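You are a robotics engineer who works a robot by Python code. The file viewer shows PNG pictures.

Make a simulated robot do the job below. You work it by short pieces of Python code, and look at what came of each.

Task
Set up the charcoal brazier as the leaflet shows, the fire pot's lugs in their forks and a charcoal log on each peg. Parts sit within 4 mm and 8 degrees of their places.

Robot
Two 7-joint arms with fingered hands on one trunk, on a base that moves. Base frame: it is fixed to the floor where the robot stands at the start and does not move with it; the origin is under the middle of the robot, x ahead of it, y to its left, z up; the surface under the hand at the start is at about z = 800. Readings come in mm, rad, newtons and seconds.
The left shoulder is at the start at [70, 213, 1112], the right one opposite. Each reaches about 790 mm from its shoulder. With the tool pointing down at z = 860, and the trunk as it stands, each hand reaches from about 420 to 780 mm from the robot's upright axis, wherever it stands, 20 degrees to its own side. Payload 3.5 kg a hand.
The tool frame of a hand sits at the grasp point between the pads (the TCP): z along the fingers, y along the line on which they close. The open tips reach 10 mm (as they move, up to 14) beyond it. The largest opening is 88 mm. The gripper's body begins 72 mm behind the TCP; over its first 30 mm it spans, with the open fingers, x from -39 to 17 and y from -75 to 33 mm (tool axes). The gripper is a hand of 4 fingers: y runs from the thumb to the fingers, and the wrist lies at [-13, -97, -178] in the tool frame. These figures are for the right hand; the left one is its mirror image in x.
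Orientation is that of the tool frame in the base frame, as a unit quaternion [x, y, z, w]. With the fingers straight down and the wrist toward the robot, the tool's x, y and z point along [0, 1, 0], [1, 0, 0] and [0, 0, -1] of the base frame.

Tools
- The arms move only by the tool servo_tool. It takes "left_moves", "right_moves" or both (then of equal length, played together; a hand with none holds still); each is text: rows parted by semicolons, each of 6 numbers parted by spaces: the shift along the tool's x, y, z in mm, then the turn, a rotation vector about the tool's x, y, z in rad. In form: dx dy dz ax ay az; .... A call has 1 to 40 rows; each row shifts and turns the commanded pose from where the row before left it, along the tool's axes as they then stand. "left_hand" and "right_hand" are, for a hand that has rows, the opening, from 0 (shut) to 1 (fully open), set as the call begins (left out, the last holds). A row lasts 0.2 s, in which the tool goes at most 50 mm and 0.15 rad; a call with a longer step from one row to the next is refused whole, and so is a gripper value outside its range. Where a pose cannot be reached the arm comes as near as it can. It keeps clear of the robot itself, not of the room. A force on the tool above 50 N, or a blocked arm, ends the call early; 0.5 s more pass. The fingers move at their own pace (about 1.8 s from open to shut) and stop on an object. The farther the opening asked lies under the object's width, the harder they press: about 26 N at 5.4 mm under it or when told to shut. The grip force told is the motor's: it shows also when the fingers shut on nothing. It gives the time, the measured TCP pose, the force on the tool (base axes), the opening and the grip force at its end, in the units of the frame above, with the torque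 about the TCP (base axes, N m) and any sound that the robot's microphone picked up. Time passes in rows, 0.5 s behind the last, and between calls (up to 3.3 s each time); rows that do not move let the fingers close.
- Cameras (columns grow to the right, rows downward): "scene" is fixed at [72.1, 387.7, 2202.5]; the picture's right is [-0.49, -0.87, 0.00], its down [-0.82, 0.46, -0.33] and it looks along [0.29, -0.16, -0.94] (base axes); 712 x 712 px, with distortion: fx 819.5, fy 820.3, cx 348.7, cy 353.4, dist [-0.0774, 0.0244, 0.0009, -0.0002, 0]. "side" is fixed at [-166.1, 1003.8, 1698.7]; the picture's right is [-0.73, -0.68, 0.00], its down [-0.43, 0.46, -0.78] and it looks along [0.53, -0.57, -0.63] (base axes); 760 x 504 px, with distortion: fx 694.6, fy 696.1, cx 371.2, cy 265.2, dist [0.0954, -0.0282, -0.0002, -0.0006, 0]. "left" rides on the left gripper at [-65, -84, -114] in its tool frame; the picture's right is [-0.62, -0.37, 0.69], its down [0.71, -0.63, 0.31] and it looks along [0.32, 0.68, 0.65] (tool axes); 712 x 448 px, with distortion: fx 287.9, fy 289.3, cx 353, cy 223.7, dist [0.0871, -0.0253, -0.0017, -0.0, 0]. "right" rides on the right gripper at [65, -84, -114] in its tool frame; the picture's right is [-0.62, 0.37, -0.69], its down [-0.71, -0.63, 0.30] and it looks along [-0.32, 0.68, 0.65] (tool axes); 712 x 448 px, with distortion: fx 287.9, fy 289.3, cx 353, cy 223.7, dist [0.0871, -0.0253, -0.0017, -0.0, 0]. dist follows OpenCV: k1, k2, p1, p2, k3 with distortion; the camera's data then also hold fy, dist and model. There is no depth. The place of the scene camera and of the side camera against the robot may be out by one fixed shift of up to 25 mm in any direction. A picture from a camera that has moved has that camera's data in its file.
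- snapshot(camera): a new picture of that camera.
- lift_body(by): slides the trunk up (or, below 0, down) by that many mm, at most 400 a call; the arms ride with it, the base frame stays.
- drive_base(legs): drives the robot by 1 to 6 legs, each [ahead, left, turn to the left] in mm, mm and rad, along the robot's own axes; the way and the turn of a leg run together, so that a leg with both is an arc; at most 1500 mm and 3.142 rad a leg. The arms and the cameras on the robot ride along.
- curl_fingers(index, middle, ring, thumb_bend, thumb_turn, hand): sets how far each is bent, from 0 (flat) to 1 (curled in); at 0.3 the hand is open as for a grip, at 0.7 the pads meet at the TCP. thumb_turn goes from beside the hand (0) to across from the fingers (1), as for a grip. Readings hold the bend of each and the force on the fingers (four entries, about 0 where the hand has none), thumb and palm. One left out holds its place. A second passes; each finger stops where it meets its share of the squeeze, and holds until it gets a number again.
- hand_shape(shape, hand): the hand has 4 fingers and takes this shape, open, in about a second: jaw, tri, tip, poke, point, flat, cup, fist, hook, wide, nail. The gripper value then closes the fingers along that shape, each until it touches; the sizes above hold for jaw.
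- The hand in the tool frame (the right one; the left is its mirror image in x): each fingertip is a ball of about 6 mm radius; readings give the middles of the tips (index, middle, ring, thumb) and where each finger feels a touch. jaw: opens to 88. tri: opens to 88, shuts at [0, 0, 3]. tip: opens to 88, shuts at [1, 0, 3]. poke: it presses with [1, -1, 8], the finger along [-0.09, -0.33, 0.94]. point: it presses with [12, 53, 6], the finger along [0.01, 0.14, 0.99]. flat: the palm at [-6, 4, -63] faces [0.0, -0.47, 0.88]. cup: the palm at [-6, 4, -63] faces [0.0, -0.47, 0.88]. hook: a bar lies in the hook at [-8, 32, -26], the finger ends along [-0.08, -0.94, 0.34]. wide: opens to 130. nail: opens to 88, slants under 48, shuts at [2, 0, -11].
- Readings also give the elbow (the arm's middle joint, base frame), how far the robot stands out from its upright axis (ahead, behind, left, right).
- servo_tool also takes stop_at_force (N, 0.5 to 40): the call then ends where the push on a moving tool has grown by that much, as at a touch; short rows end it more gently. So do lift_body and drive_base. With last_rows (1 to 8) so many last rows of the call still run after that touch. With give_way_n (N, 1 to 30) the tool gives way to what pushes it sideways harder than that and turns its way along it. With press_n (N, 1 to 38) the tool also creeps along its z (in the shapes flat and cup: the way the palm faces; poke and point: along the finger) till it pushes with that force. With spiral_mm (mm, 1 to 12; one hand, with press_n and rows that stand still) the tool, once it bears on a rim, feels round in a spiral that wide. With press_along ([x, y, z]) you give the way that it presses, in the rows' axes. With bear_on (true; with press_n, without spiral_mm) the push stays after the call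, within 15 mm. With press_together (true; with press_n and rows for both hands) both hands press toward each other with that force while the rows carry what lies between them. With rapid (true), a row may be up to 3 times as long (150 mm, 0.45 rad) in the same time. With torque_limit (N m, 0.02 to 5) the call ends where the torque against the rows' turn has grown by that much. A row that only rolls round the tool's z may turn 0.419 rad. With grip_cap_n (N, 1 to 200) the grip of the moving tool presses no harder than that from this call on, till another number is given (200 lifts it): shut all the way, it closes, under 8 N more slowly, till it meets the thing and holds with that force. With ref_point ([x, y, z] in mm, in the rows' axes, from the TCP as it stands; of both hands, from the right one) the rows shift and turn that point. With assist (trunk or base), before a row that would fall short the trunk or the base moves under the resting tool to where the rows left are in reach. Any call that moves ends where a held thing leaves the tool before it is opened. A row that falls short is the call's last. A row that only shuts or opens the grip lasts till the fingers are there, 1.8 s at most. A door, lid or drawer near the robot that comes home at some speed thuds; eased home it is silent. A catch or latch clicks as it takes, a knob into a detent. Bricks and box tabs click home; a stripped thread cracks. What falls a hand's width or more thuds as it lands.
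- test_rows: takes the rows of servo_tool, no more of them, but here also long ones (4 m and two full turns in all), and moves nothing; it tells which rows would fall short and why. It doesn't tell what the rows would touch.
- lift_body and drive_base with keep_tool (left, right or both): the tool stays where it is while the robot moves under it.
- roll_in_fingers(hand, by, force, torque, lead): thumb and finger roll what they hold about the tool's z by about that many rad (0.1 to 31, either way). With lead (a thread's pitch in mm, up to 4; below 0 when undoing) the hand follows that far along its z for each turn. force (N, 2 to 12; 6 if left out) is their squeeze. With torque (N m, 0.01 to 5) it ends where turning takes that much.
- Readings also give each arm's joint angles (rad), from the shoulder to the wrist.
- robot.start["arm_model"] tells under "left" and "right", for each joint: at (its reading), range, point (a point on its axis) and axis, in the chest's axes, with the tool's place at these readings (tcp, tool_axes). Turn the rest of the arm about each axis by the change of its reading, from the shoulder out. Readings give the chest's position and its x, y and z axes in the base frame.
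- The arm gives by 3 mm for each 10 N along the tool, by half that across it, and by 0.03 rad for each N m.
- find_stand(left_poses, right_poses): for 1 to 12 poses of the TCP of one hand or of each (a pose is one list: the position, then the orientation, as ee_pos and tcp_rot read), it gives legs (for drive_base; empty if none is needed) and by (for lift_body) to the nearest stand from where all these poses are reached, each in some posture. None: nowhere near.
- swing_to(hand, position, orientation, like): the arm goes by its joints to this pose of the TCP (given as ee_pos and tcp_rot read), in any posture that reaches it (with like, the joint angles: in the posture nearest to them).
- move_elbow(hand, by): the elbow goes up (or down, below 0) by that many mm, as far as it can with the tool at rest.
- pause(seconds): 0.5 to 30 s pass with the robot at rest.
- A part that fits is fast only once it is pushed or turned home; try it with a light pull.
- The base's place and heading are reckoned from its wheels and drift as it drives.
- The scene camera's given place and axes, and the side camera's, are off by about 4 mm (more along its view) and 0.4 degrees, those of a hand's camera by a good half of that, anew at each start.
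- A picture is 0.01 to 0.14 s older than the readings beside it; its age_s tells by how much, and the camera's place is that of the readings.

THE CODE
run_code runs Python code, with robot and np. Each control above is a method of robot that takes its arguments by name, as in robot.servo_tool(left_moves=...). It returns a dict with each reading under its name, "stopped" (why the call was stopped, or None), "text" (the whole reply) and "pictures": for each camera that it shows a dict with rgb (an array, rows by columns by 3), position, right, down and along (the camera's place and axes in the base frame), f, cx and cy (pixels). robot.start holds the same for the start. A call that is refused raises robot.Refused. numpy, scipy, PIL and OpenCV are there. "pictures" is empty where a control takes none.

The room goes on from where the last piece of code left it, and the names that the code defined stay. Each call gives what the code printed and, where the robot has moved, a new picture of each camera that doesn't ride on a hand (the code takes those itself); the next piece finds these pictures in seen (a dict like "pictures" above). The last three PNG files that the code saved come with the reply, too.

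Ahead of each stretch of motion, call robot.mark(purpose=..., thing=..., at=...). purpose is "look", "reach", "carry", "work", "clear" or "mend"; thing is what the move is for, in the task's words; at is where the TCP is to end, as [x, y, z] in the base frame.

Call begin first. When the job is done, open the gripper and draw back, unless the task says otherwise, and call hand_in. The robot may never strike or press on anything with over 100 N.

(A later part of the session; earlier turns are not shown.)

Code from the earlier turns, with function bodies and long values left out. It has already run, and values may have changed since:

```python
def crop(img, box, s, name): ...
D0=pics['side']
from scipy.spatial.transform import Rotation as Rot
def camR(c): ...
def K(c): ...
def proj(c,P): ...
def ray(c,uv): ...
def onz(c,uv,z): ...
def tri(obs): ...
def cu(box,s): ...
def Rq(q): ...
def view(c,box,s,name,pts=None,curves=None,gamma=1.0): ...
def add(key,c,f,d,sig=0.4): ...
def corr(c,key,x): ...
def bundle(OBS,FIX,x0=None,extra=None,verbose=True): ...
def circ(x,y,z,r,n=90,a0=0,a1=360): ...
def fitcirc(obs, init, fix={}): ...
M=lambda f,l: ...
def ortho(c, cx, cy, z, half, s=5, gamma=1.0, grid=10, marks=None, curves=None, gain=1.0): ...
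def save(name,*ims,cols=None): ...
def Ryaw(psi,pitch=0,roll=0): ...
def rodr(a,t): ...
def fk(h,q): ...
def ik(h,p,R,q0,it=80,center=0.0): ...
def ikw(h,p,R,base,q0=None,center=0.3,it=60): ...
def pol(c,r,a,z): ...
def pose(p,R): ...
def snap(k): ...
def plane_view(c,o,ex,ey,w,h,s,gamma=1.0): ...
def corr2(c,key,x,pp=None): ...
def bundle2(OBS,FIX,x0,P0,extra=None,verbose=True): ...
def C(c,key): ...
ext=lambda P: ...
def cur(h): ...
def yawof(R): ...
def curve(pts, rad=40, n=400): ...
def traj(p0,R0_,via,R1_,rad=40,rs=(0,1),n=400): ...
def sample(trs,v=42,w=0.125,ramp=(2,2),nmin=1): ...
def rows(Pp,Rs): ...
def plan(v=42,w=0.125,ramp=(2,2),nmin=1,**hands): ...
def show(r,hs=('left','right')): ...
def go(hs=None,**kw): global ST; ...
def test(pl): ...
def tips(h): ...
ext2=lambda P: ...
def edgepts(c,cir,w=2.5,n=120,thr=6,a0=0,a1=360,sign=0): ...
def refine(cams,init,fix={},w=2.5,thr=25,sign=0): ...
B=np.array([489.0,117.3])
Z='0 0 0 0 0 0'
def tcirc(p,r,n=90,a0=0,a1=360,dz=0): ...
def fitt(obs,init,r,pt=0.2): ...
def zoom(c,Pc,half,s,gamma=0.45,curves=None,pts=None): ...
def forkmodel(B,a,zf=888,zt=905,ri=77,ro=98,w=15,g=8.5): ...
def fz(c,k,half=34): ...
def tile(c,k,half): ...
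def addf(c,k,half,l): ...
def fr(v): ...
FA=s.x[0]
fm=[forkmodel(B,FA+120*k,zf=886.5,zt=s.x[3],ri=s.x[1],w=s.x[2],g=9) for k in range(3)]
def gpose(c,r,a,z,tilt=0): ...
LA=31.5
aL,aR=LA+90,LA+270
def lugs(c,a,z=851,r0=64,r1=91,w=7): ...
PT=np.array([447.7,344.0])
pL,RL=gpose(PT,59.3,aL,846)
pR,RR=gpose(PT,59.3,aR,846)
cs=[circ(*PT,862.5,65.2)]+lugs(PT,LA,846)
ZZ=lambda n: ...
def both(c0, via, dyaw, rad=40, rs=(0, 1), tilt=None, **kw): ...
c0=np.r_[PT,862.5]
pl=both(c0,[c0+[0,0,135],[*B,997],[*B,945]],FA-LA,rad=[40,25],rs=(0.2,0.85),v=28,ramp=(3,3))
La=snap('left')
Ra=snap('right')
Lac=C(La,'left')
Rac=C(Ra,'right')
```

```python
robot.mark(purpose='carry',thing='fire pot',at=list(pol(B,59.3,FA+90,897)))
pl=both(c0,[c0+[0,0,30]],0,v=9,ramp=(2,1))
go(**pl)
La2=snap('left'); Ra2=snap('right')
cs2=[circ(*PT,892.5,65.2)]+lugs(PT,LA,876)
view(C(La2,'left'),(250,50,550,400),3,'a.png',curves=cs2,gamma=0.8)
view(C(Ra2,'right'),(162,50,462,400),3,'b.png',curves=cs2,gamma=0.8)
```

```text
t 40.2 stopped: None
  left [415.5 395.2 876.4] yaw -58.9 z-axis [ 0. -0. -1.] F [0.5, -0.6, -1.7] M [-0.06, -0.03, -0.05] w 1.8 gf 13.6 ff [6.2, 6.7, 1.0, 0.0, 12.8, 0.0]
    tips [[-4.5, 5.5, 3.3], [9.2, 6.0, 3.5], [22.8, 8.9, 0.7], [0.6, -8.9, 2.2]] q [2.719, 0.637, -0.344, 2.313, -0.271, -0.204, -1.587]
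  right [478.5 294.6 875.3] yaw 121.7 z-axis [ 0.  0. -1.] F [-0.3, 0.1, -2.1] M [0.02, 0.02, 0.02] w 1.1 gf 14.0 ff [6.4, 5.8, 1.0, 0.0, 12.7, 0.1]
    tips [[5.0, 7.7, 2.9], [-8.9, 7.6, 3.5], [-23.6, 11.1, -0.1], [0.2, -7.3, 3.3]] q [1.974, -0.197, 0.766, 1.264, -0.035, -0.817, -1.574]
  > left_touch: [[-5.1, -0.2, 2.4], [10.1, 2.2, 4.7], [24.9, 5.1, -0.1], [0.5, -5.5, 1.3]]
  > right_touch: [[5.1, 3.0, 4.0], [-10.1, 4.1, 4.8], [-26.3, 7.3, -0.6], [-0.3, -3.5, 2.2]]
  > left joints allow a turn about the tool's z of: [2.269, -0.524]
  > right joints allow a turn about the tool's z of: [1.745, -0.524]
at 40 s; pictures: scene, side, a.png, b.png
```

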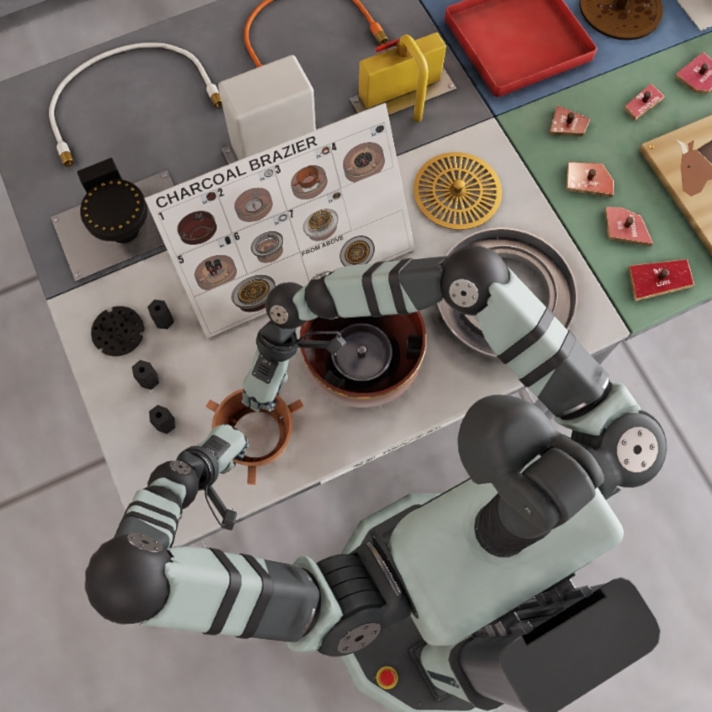

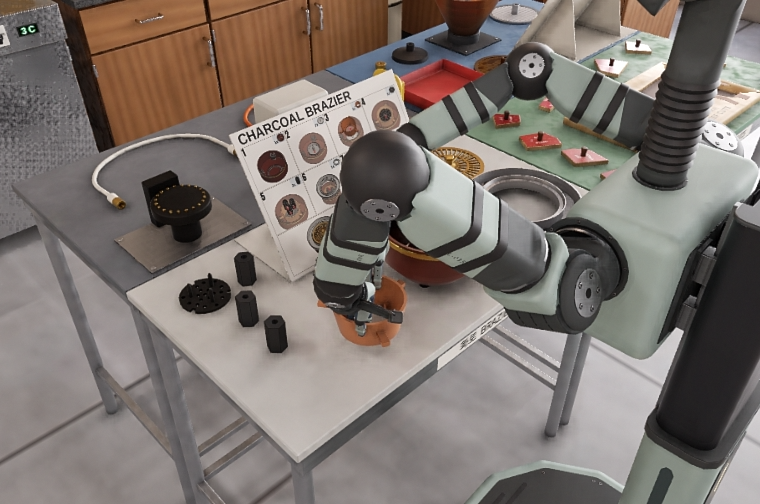

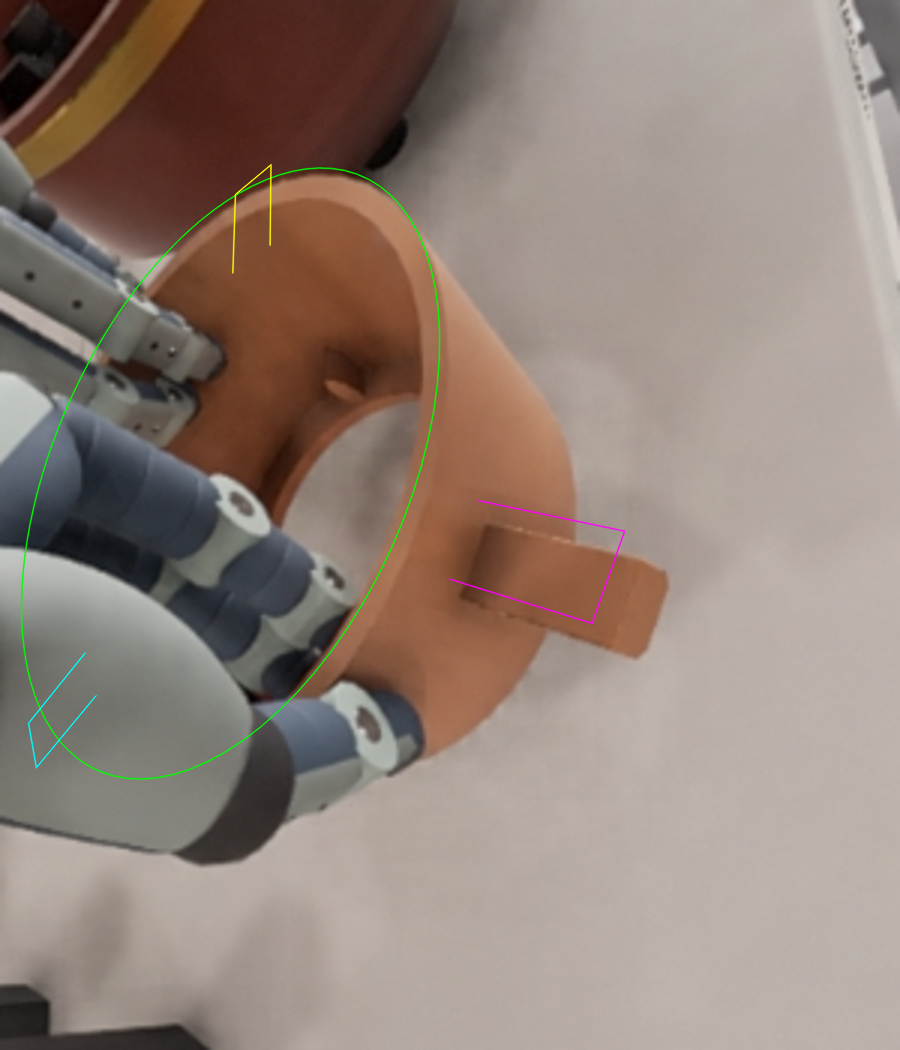

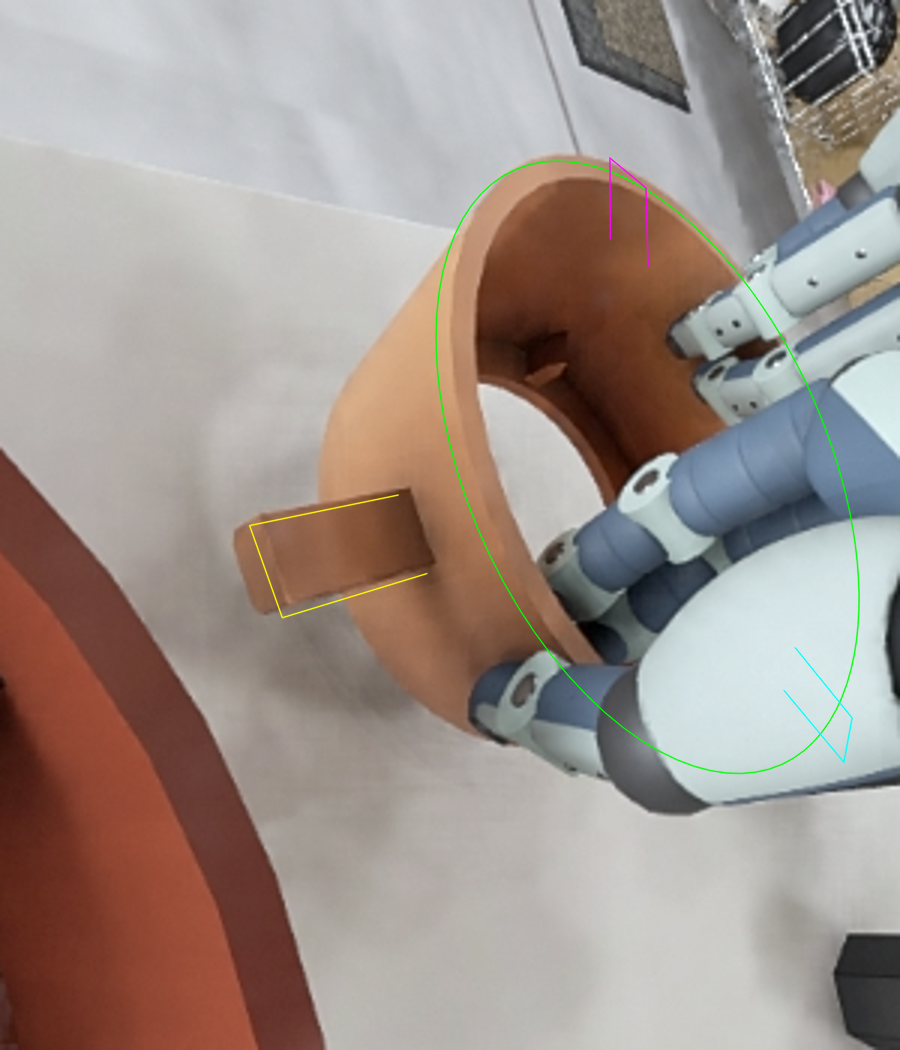

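```python
c0=np.r_[PT+[0.2,0.6],892.0]
pl=both(c0,[c0+[0,0,106],[*B,998],[*B,937]],FA-LA,rad=[38,25],rs=(0.12,0.82),v=28,ramp=(2,3))
test(pl)
go(**pl)
La=snap('left'); Ra=snap('right'); Sa=snap('scene'); Lac=C(La,'left'); Rac=C(Ra,'right'); Sac=C(Sa,'scene')
cs=[circ(*B,937,65.2)]+lugs(B,FA,920.5)+fm
view(Lac,(250,0,712,448),3,'a.png',curves=cs,gamma=0.6)
view(Rac,(0,0,462,448),3,'b.png',curves=cs,gamma=0.6)
save('c.png',ortho(Sac,*B,900,115,5,0.6))
```

```text
17 rows: every row is in reach
left fingertips at the last pose, as now bent (base frame): [[489.0, 173.0, 917.0], [503.0, 171.0, 916.0], [516.0, 167.0, 920.0], [495.0, 186.0, 918.0]]
right fingertips at the last pose, as now bent (base frame): [[480.0, 65.0, 917.0], [494.0, 64.0, 916.0], [509.0, 67.0, 920.0], [484.0, 51.0, 917.0]]
t 44.6 stopped: None
  left [493.6 176.5 920.6] yaw -94.1 z-axis [-0.01 -0.   -1.  ] F [-0.4, 0.0, -1.9] M [-0.06, -0.03, -0.07] w 2.2 gf 14.2 ff [6.5, 5.8, 1.7, 0.0, 13.5, 0.0]
    tips [[-5.6, 4.6, 3.1], [8.4, 4.7, 4.4], [22.8, 8.9, 0.7], [0.6, -8.9, 2.2]] q [2.396, 0.07, 0.208, 1.831, -0.529, -0.501, -1.26]
  right [486.3  58.3 919.4] yaw 86.0 z-axis [-0. -0. -1.] F [-0.6, 0.1, -2.1] M [0.02, 0.03, 0.04] w 1.2 gf 13.7 ff [7.0, 6.0, 0.8, 0.1, 13.4, 0.1]
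    tips [[5.4, 5.7, 2.9], [-11.2, 7.1, 4.4], [-22.6, 11.6, -1.1], [0.2, -7.3, 3.3]] q [2.346, 0.536, 0.565, 1.988, 0.131, -0.449, -1.511]
  > left_touch: [[-6.4, 2.3, 4.1], [9.0, 2.0, 4.1], [25.3, 4.4, 1.2], [0.2, -5.6, 1.4]]
  > right_touch: [[4.6, 3.0, 3.8], [-12.1, 3.7, 5.9], [-26.0, 7.2, -0.2], [-1.9, -3.9, 2.1]]
  > left joints allow a turn about the tool's z of: [2.094, -1.396]
  > right joints allow a turn about the tool's z of: [2.793, -1.92]
at 45 s; pictures: scene, side, a.png, b.png, c.png
```

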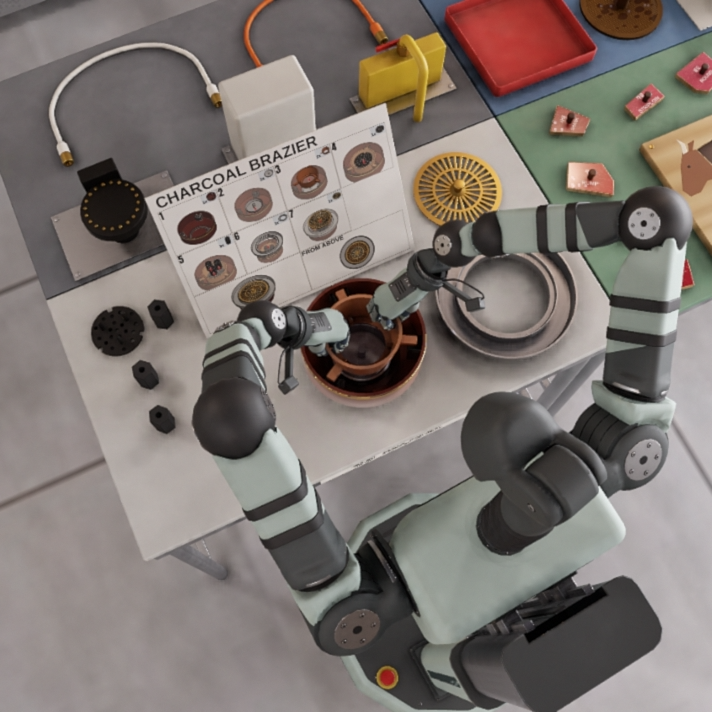

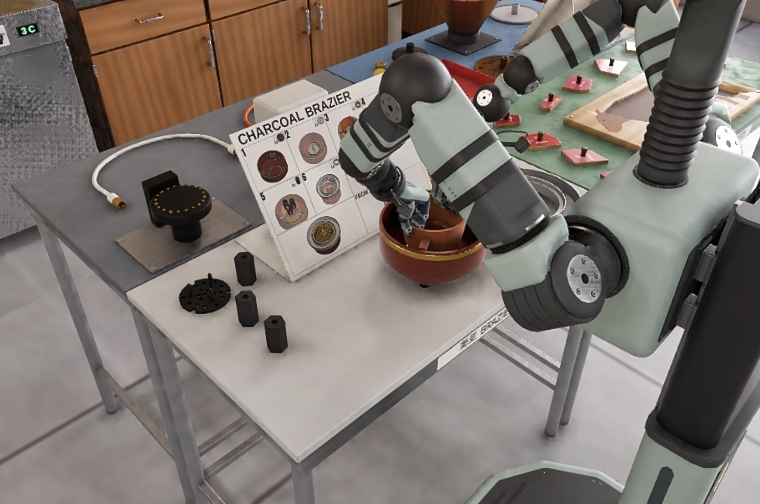

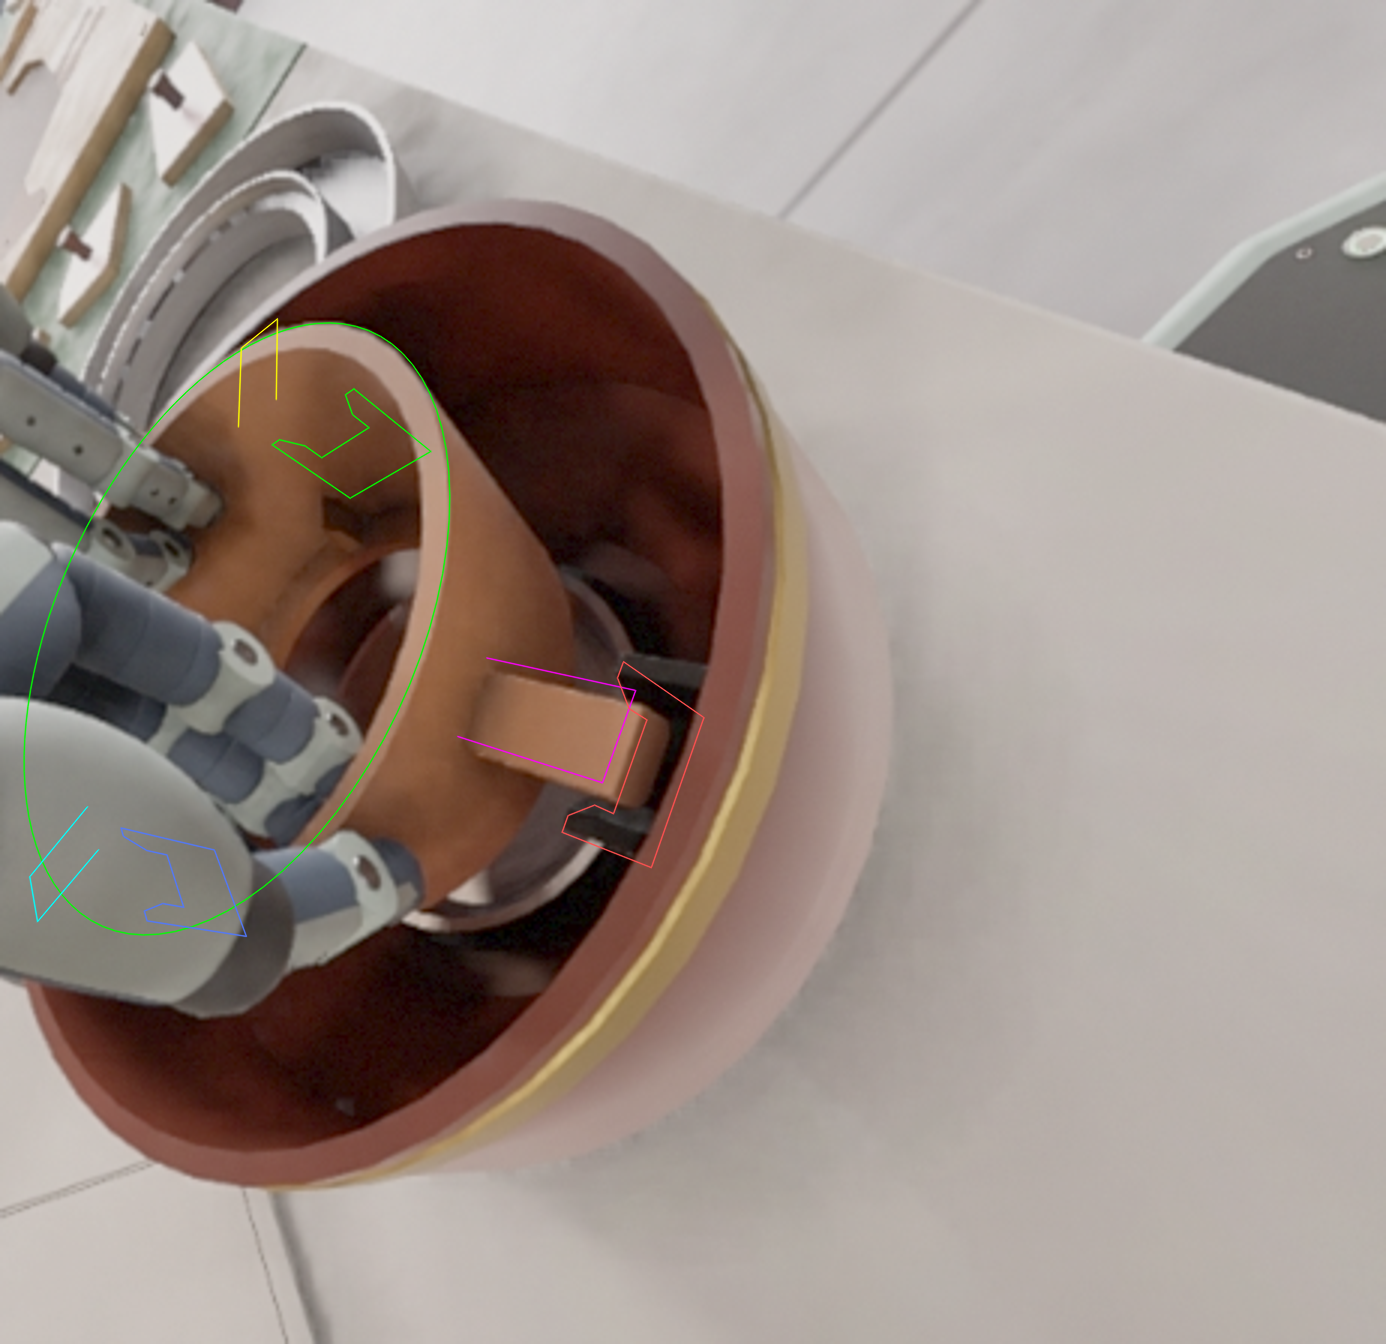

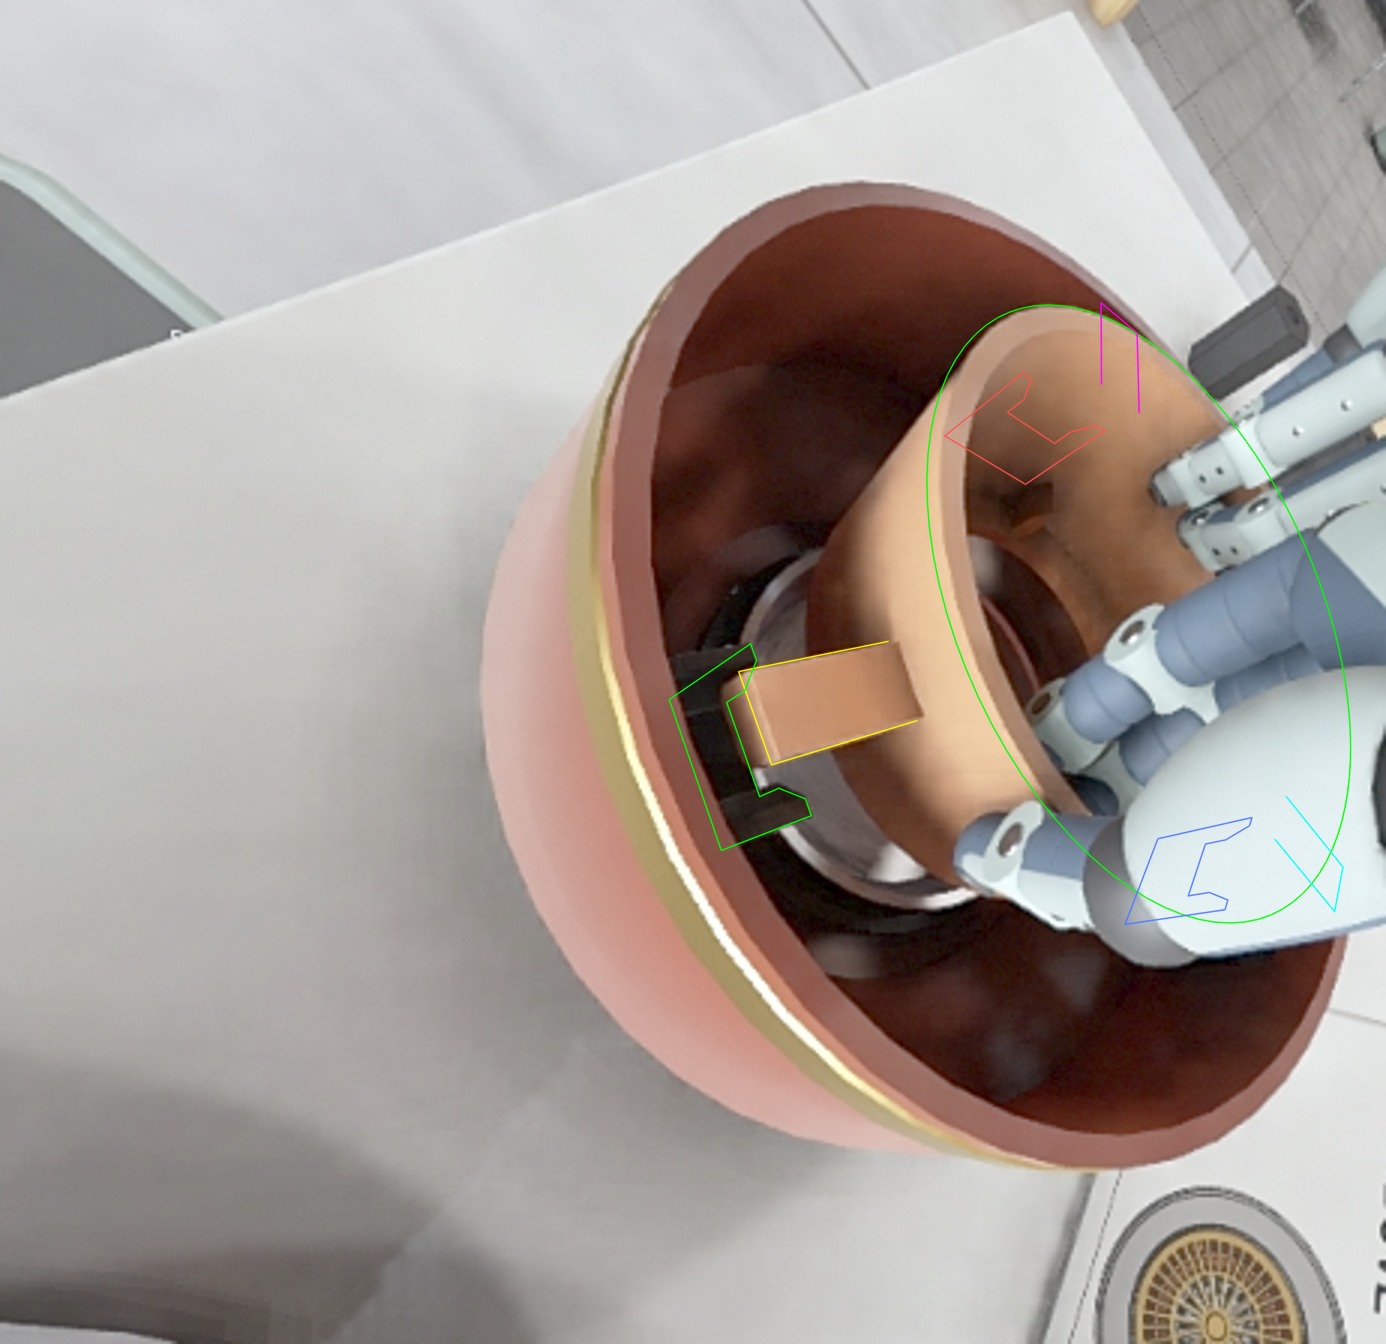

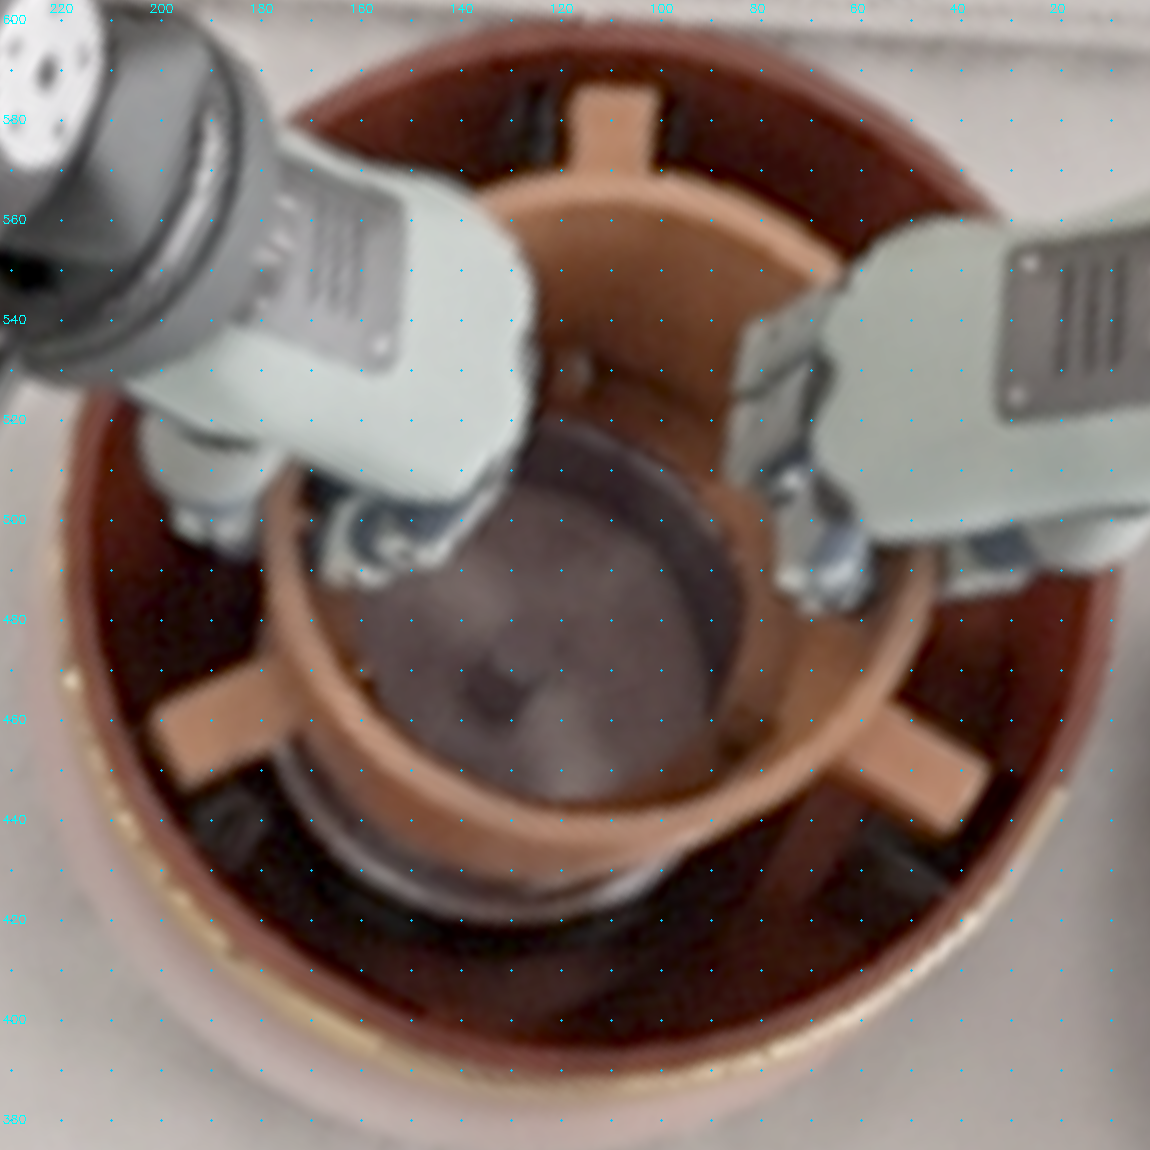

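```python
def forktops(B,a):
    out=[]
    for k in range(3):
        an=np.radians(a+120*k); T=lambda r,t:[B[0]+r*np.cos(an)-t*np.sin(an),B[1]+r*np.sin(an)+t*np.cos(an),900.4]
        for s_ in(1,-1): out.append(np.array([T(98,s_*15.5),T(75.8,s_*15.5),T(75.8,s_*12.5),T(98,s_*12.5)]))
    return out
ims=[]
for z,cv in ((920,lugs(B,FA)),(900.4,forktops(B,FA))):
    for c,k in ((Sac,0),(Sac,1),(Sac,2),(Lac,1),(Rac,2)):
        q=pol(B,82,FA+120*k,0); ims.append(ortho(c,q[0],q[1],z,25,6.2,0.5,grid=5,curves=cv))
save('a.png',*ims,cols=5)
print('pot L',refine([(Lac,110,280)],[*B,937,65.2],fix={3:65.2},thr=12),'bowl L',refine([(Lac,40,240)],[*B,916.8,104.4],fix={3:104.4},thr=12))
print('pot R',refine([(Rac,90,250)],[*B,937,65.2],fix={3:65.2},thr=12),'bowl R',refine([(Rac,120,320)],[*B,916.8,104.4],fix={3:104.4},thr=12))
print('pot S',refine([(Sac,-35,20),(Sac,130,230)],[*B,937,65.2],fix={2:937,3:65.2},thr=12),'bowl S',refine([(Sac,-40,30),(Sac,-120,-90)],[*B,916.8,104.4],fix={2:916.8,3:104.4},thr=12))
```

```text
pot L (array([490.15, 124.32, 942.18,  65.2 ]), np.float64(0.5), [107]) bowl L (array([488.1 , 117.96, 916.97, 104.4 ]), np.float64(0.86), [75])
pot R (array([489.96, 117.74, 937.31,  65.2 ]), np.float64(0.64), [64]) bowl R (array([488.95, 118.3 , 916.43, 104.4 ]), np.float64(0.35), [116])
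pot S (array([490.02, 118.73, 937.  ,  65.2 ]), np.float64(0.37), [120, 109]) bowl S (array([489.29, 117.32, 916.8 , 104.4 ]), np.float64(0.44), [109, 114])
at 45 s; pictures: a.png
```

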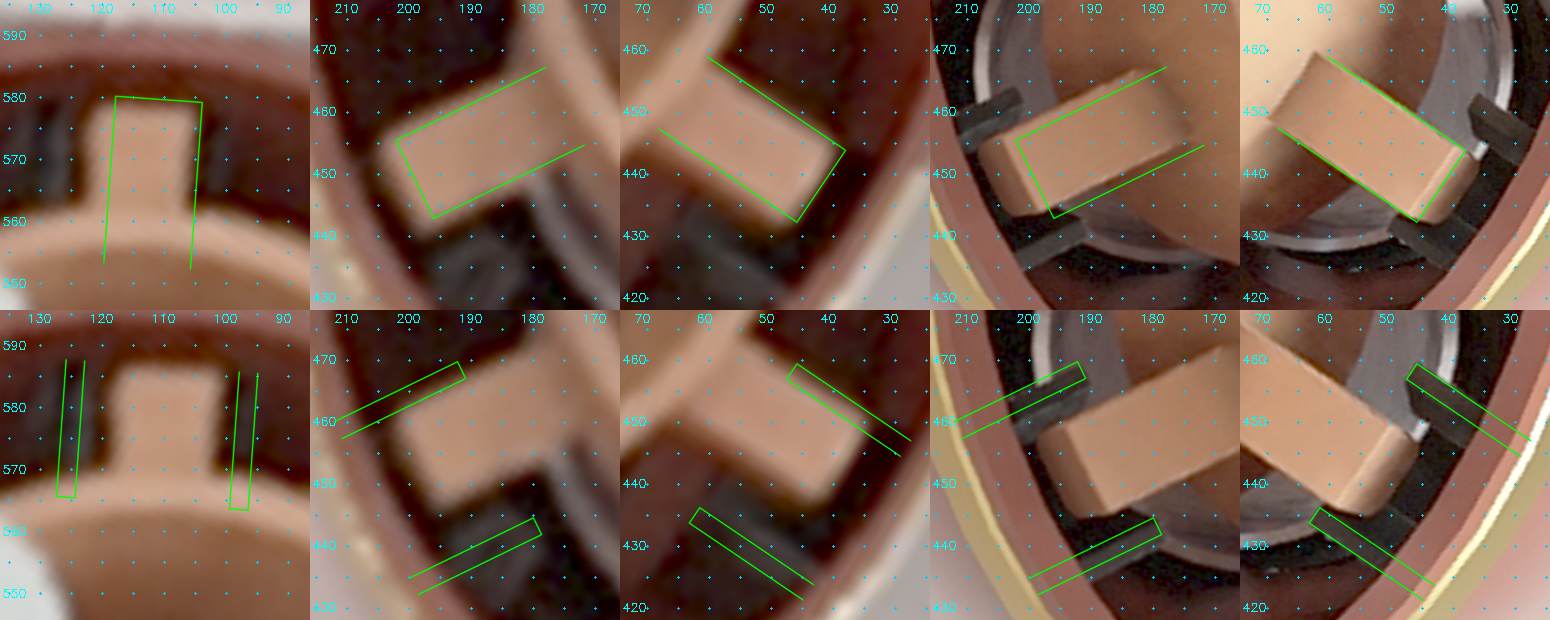

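```python
c0=np.r_[490,118.7,937]
pl=both(c0,[c0+[-1.1,-1.5,-6],c0+[-1.1,-1.5,-29]],0,rad=4,v=5,ramp=(1,2))
go(**pl,stop_at_force=4)
La=snap('left'); Ra=snap('right'); Sa=snap('scene'); Lac=C(La,'left'); Rac=C(Ra,'right'); Sac=C(Sa,'scene')
save('a.png',zoom(Lac,pol(B,84,FA+120,893),75,5,0.5),zoom(Rac,pol(B,84,FA+240,893),75,5,0.5))
save('c.png',ortho(Sac,*B,897,115,5,0.6,curves=lugs(B,FA)))
```

```text
t 46.4 stopped: stopped in row 7 (left hand): the force on the tool changed by as much as was asked; the commanded pose now lies on the row's line, as far along as the tool got
  left [493.3 175.6 901. ] yaw -94.1 z-axis [-0.01 -0.   -1.  ] F [-0.6, 0.3, 0.0] M [-0.05, 0.04, -0.03] w 2.2 gf 14.0 ff [6.6, 6.2, 1.9, 0.0, 14.1, 0.0]
    tips [[-5.6, 4.6, 3.1], [7.5, 5.5, 2.3], [23.2, 8.1, -0.9], [-1.2, -9.3, 2.3]] q [2.353, 0.056, 0.202, 1.829, -0.527, -0.463, -1.283]
  right [484.8  57.2 900.6] yaw 86.0 z-axis [-0. -0. -1.] F [1.4, 0.3, -1.1] M [0.05, 0.01, 0.05] w 1.3 gf 13.8 ff [6.7, 5.7, 0.8, 0.1, 12.7, 0.1]
    tips [[5.4, 5.7, 2.9], [-9.9, 6.9, 3.3], [-23.3, 10.2, -0.7], [-0.9, -7.6, 2.4]] q [2.304, 0.529, 0.55, 1.99, 0.112, -0.41, -1.538]
  > left_touch: [[-8.1, 1.5, 3.4], [8.2, 2.4, 3.4], [24.8, 4.7, 0.9], [0.5, -3.9, 2.0]]
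  > right_touch: [[5.0, 2.5, 3.3], [-11.0, 3.1, 4.8], [-26.5, 6.0, -0.3], [-1.0, -3.5, 2.5]]
  > left joints allow a turn about the tool's z of: [1.92, -1.396]
  > right joints allow a turn about the tool's z of: [3.316, -1.92]
  > stopped in row 7 (left hand): the force on the tool changed by as much as was asked; the commanded pose now lies on the row's line, as far along as the tool got
at 46 s; pictures: scene, side, z.png, a.png, c.png
```

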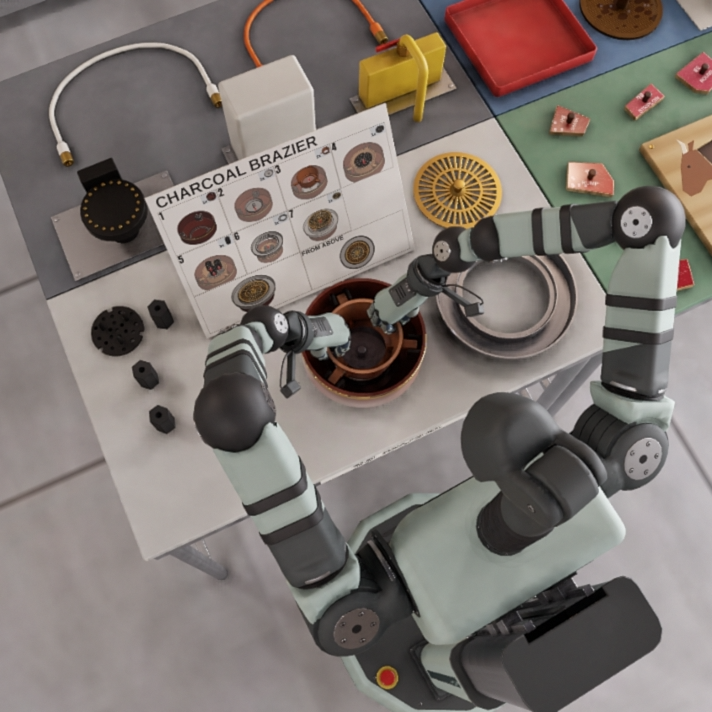

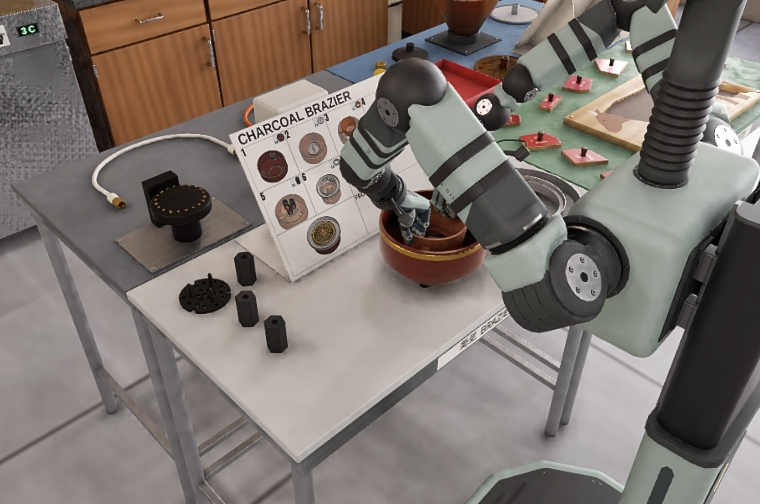

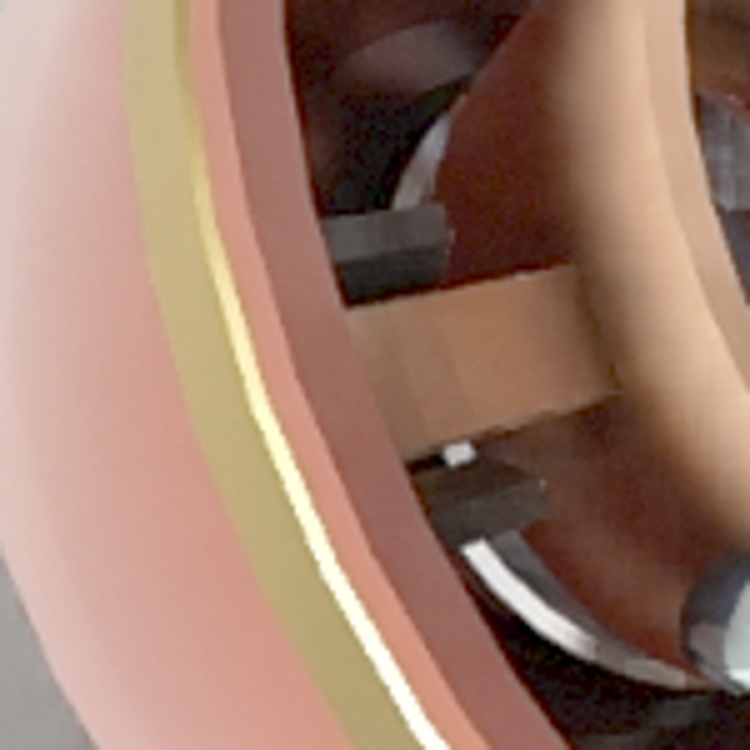

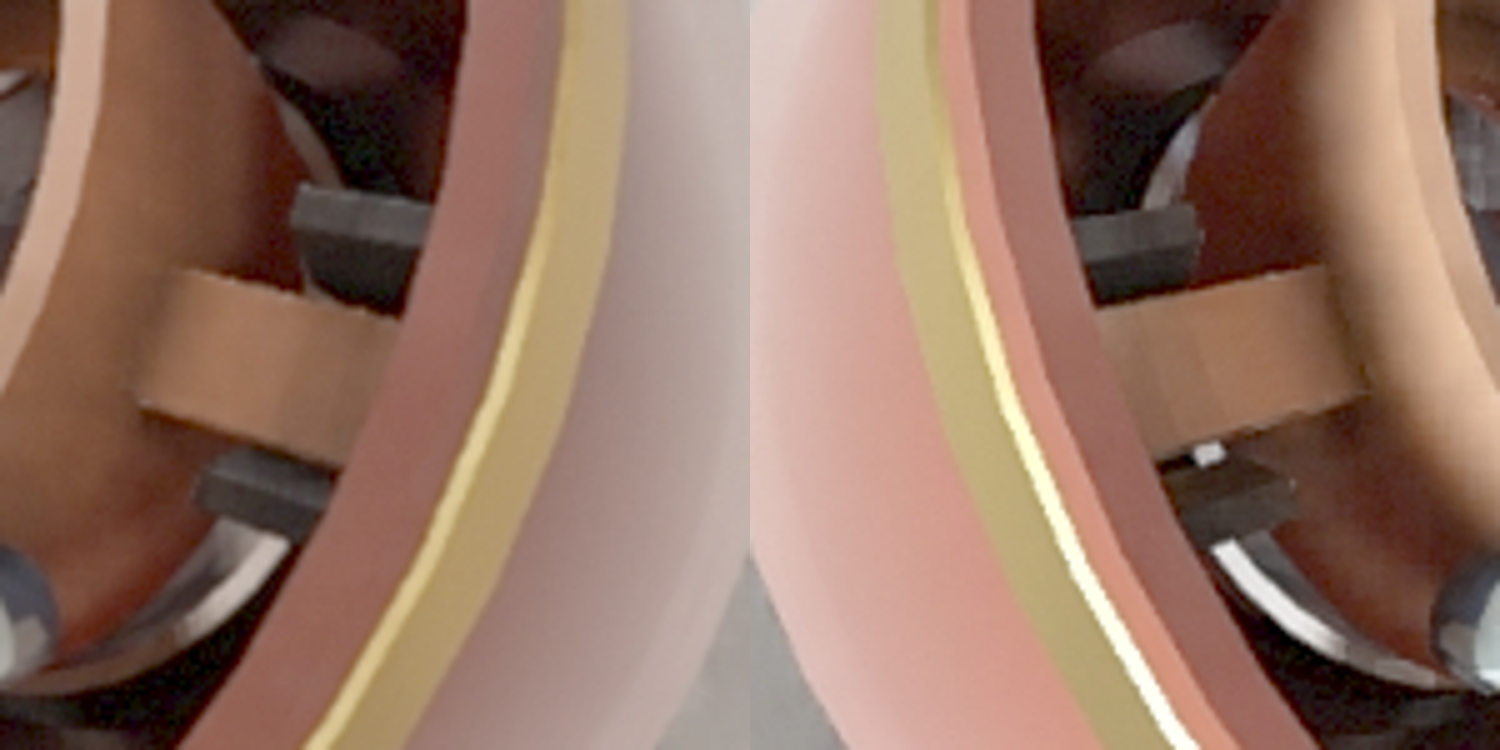

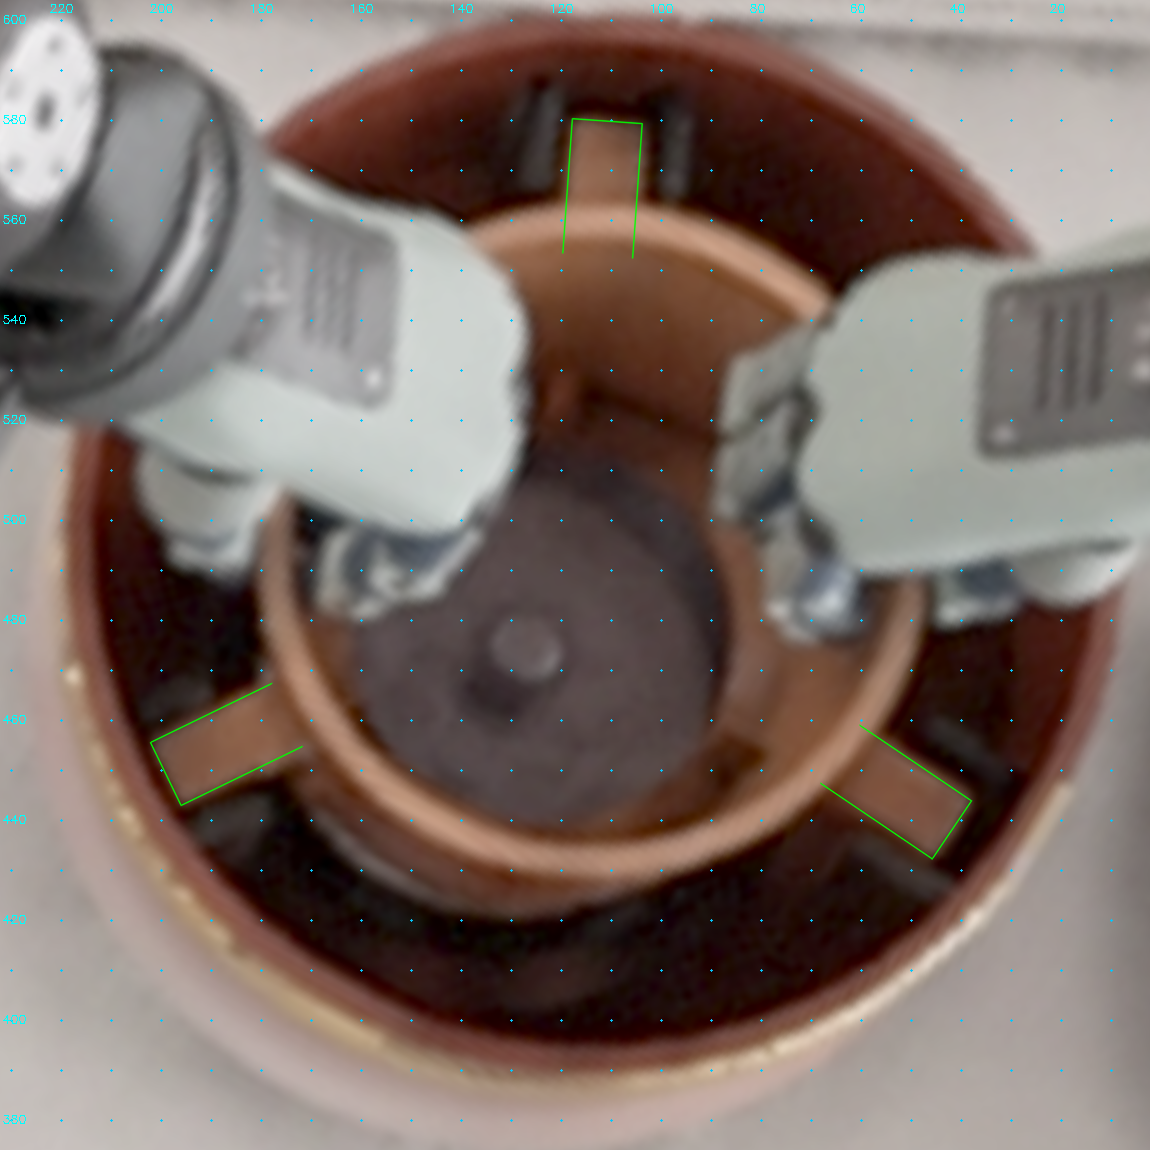

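```python
L2_=C(La2,'left'); f=cu((250,50),3)
# end face of the lug when the pot was lifted 30 mm: top edge and bottom edge
n=np.array([np.cos(np.radians(LA+120)),np.sin(np.radians(LA+120)),0])
top=onz(L2_,[f(636,556),f(608,640)],876); print(top)
for uv in (f(667,574),f(640,657),f(668,590)):
    d=ray(L2_,uv)[0]; t=((top.mean(0)-L2_['position'])@n)/(d@n); print(L2_['position']+t*d)
# lug side in the start side picture
view(C(D0,'side'),(310,300,350,330),25,'a.png',curves=[np.array([pol([447.3,346.7],91,31.5,z) for z in (846,834)])]+lugs([447.3,346.7],31.5,846)+lugs([447.3,346.7],31.5,834))
print('pot R',refine([(Rac,90,250)],[*B,917,65.2],fix={3:65.2},thr=12),'bowl R',refine([(Rac,120,320)],[*B,916.8,104.4],fix={3:104.4},thr=12))
view(Lac,(250,0,712,448),3,'b.png',curves=[circ(*B,917,65.2),circ(*B,916.8,104.4)],gamma=0.6)
```

```text
[[363.36 385.4  876.  ]
 [369.1  396.41 876.  ]]
[363.21 385.35 866.42]
[369.31 396.59 865.9 ]
[364.16 387.1  864.59]
pot R (array([490.04, 120.46, 914.74,  65.2 ]), np.float64(0.37), [106]) bowl R (array([490.07, 117.  , 915.99, 104.4 ]), np.float64(0.35), [117])
at 46 s; pictures: a.png, b.png
```

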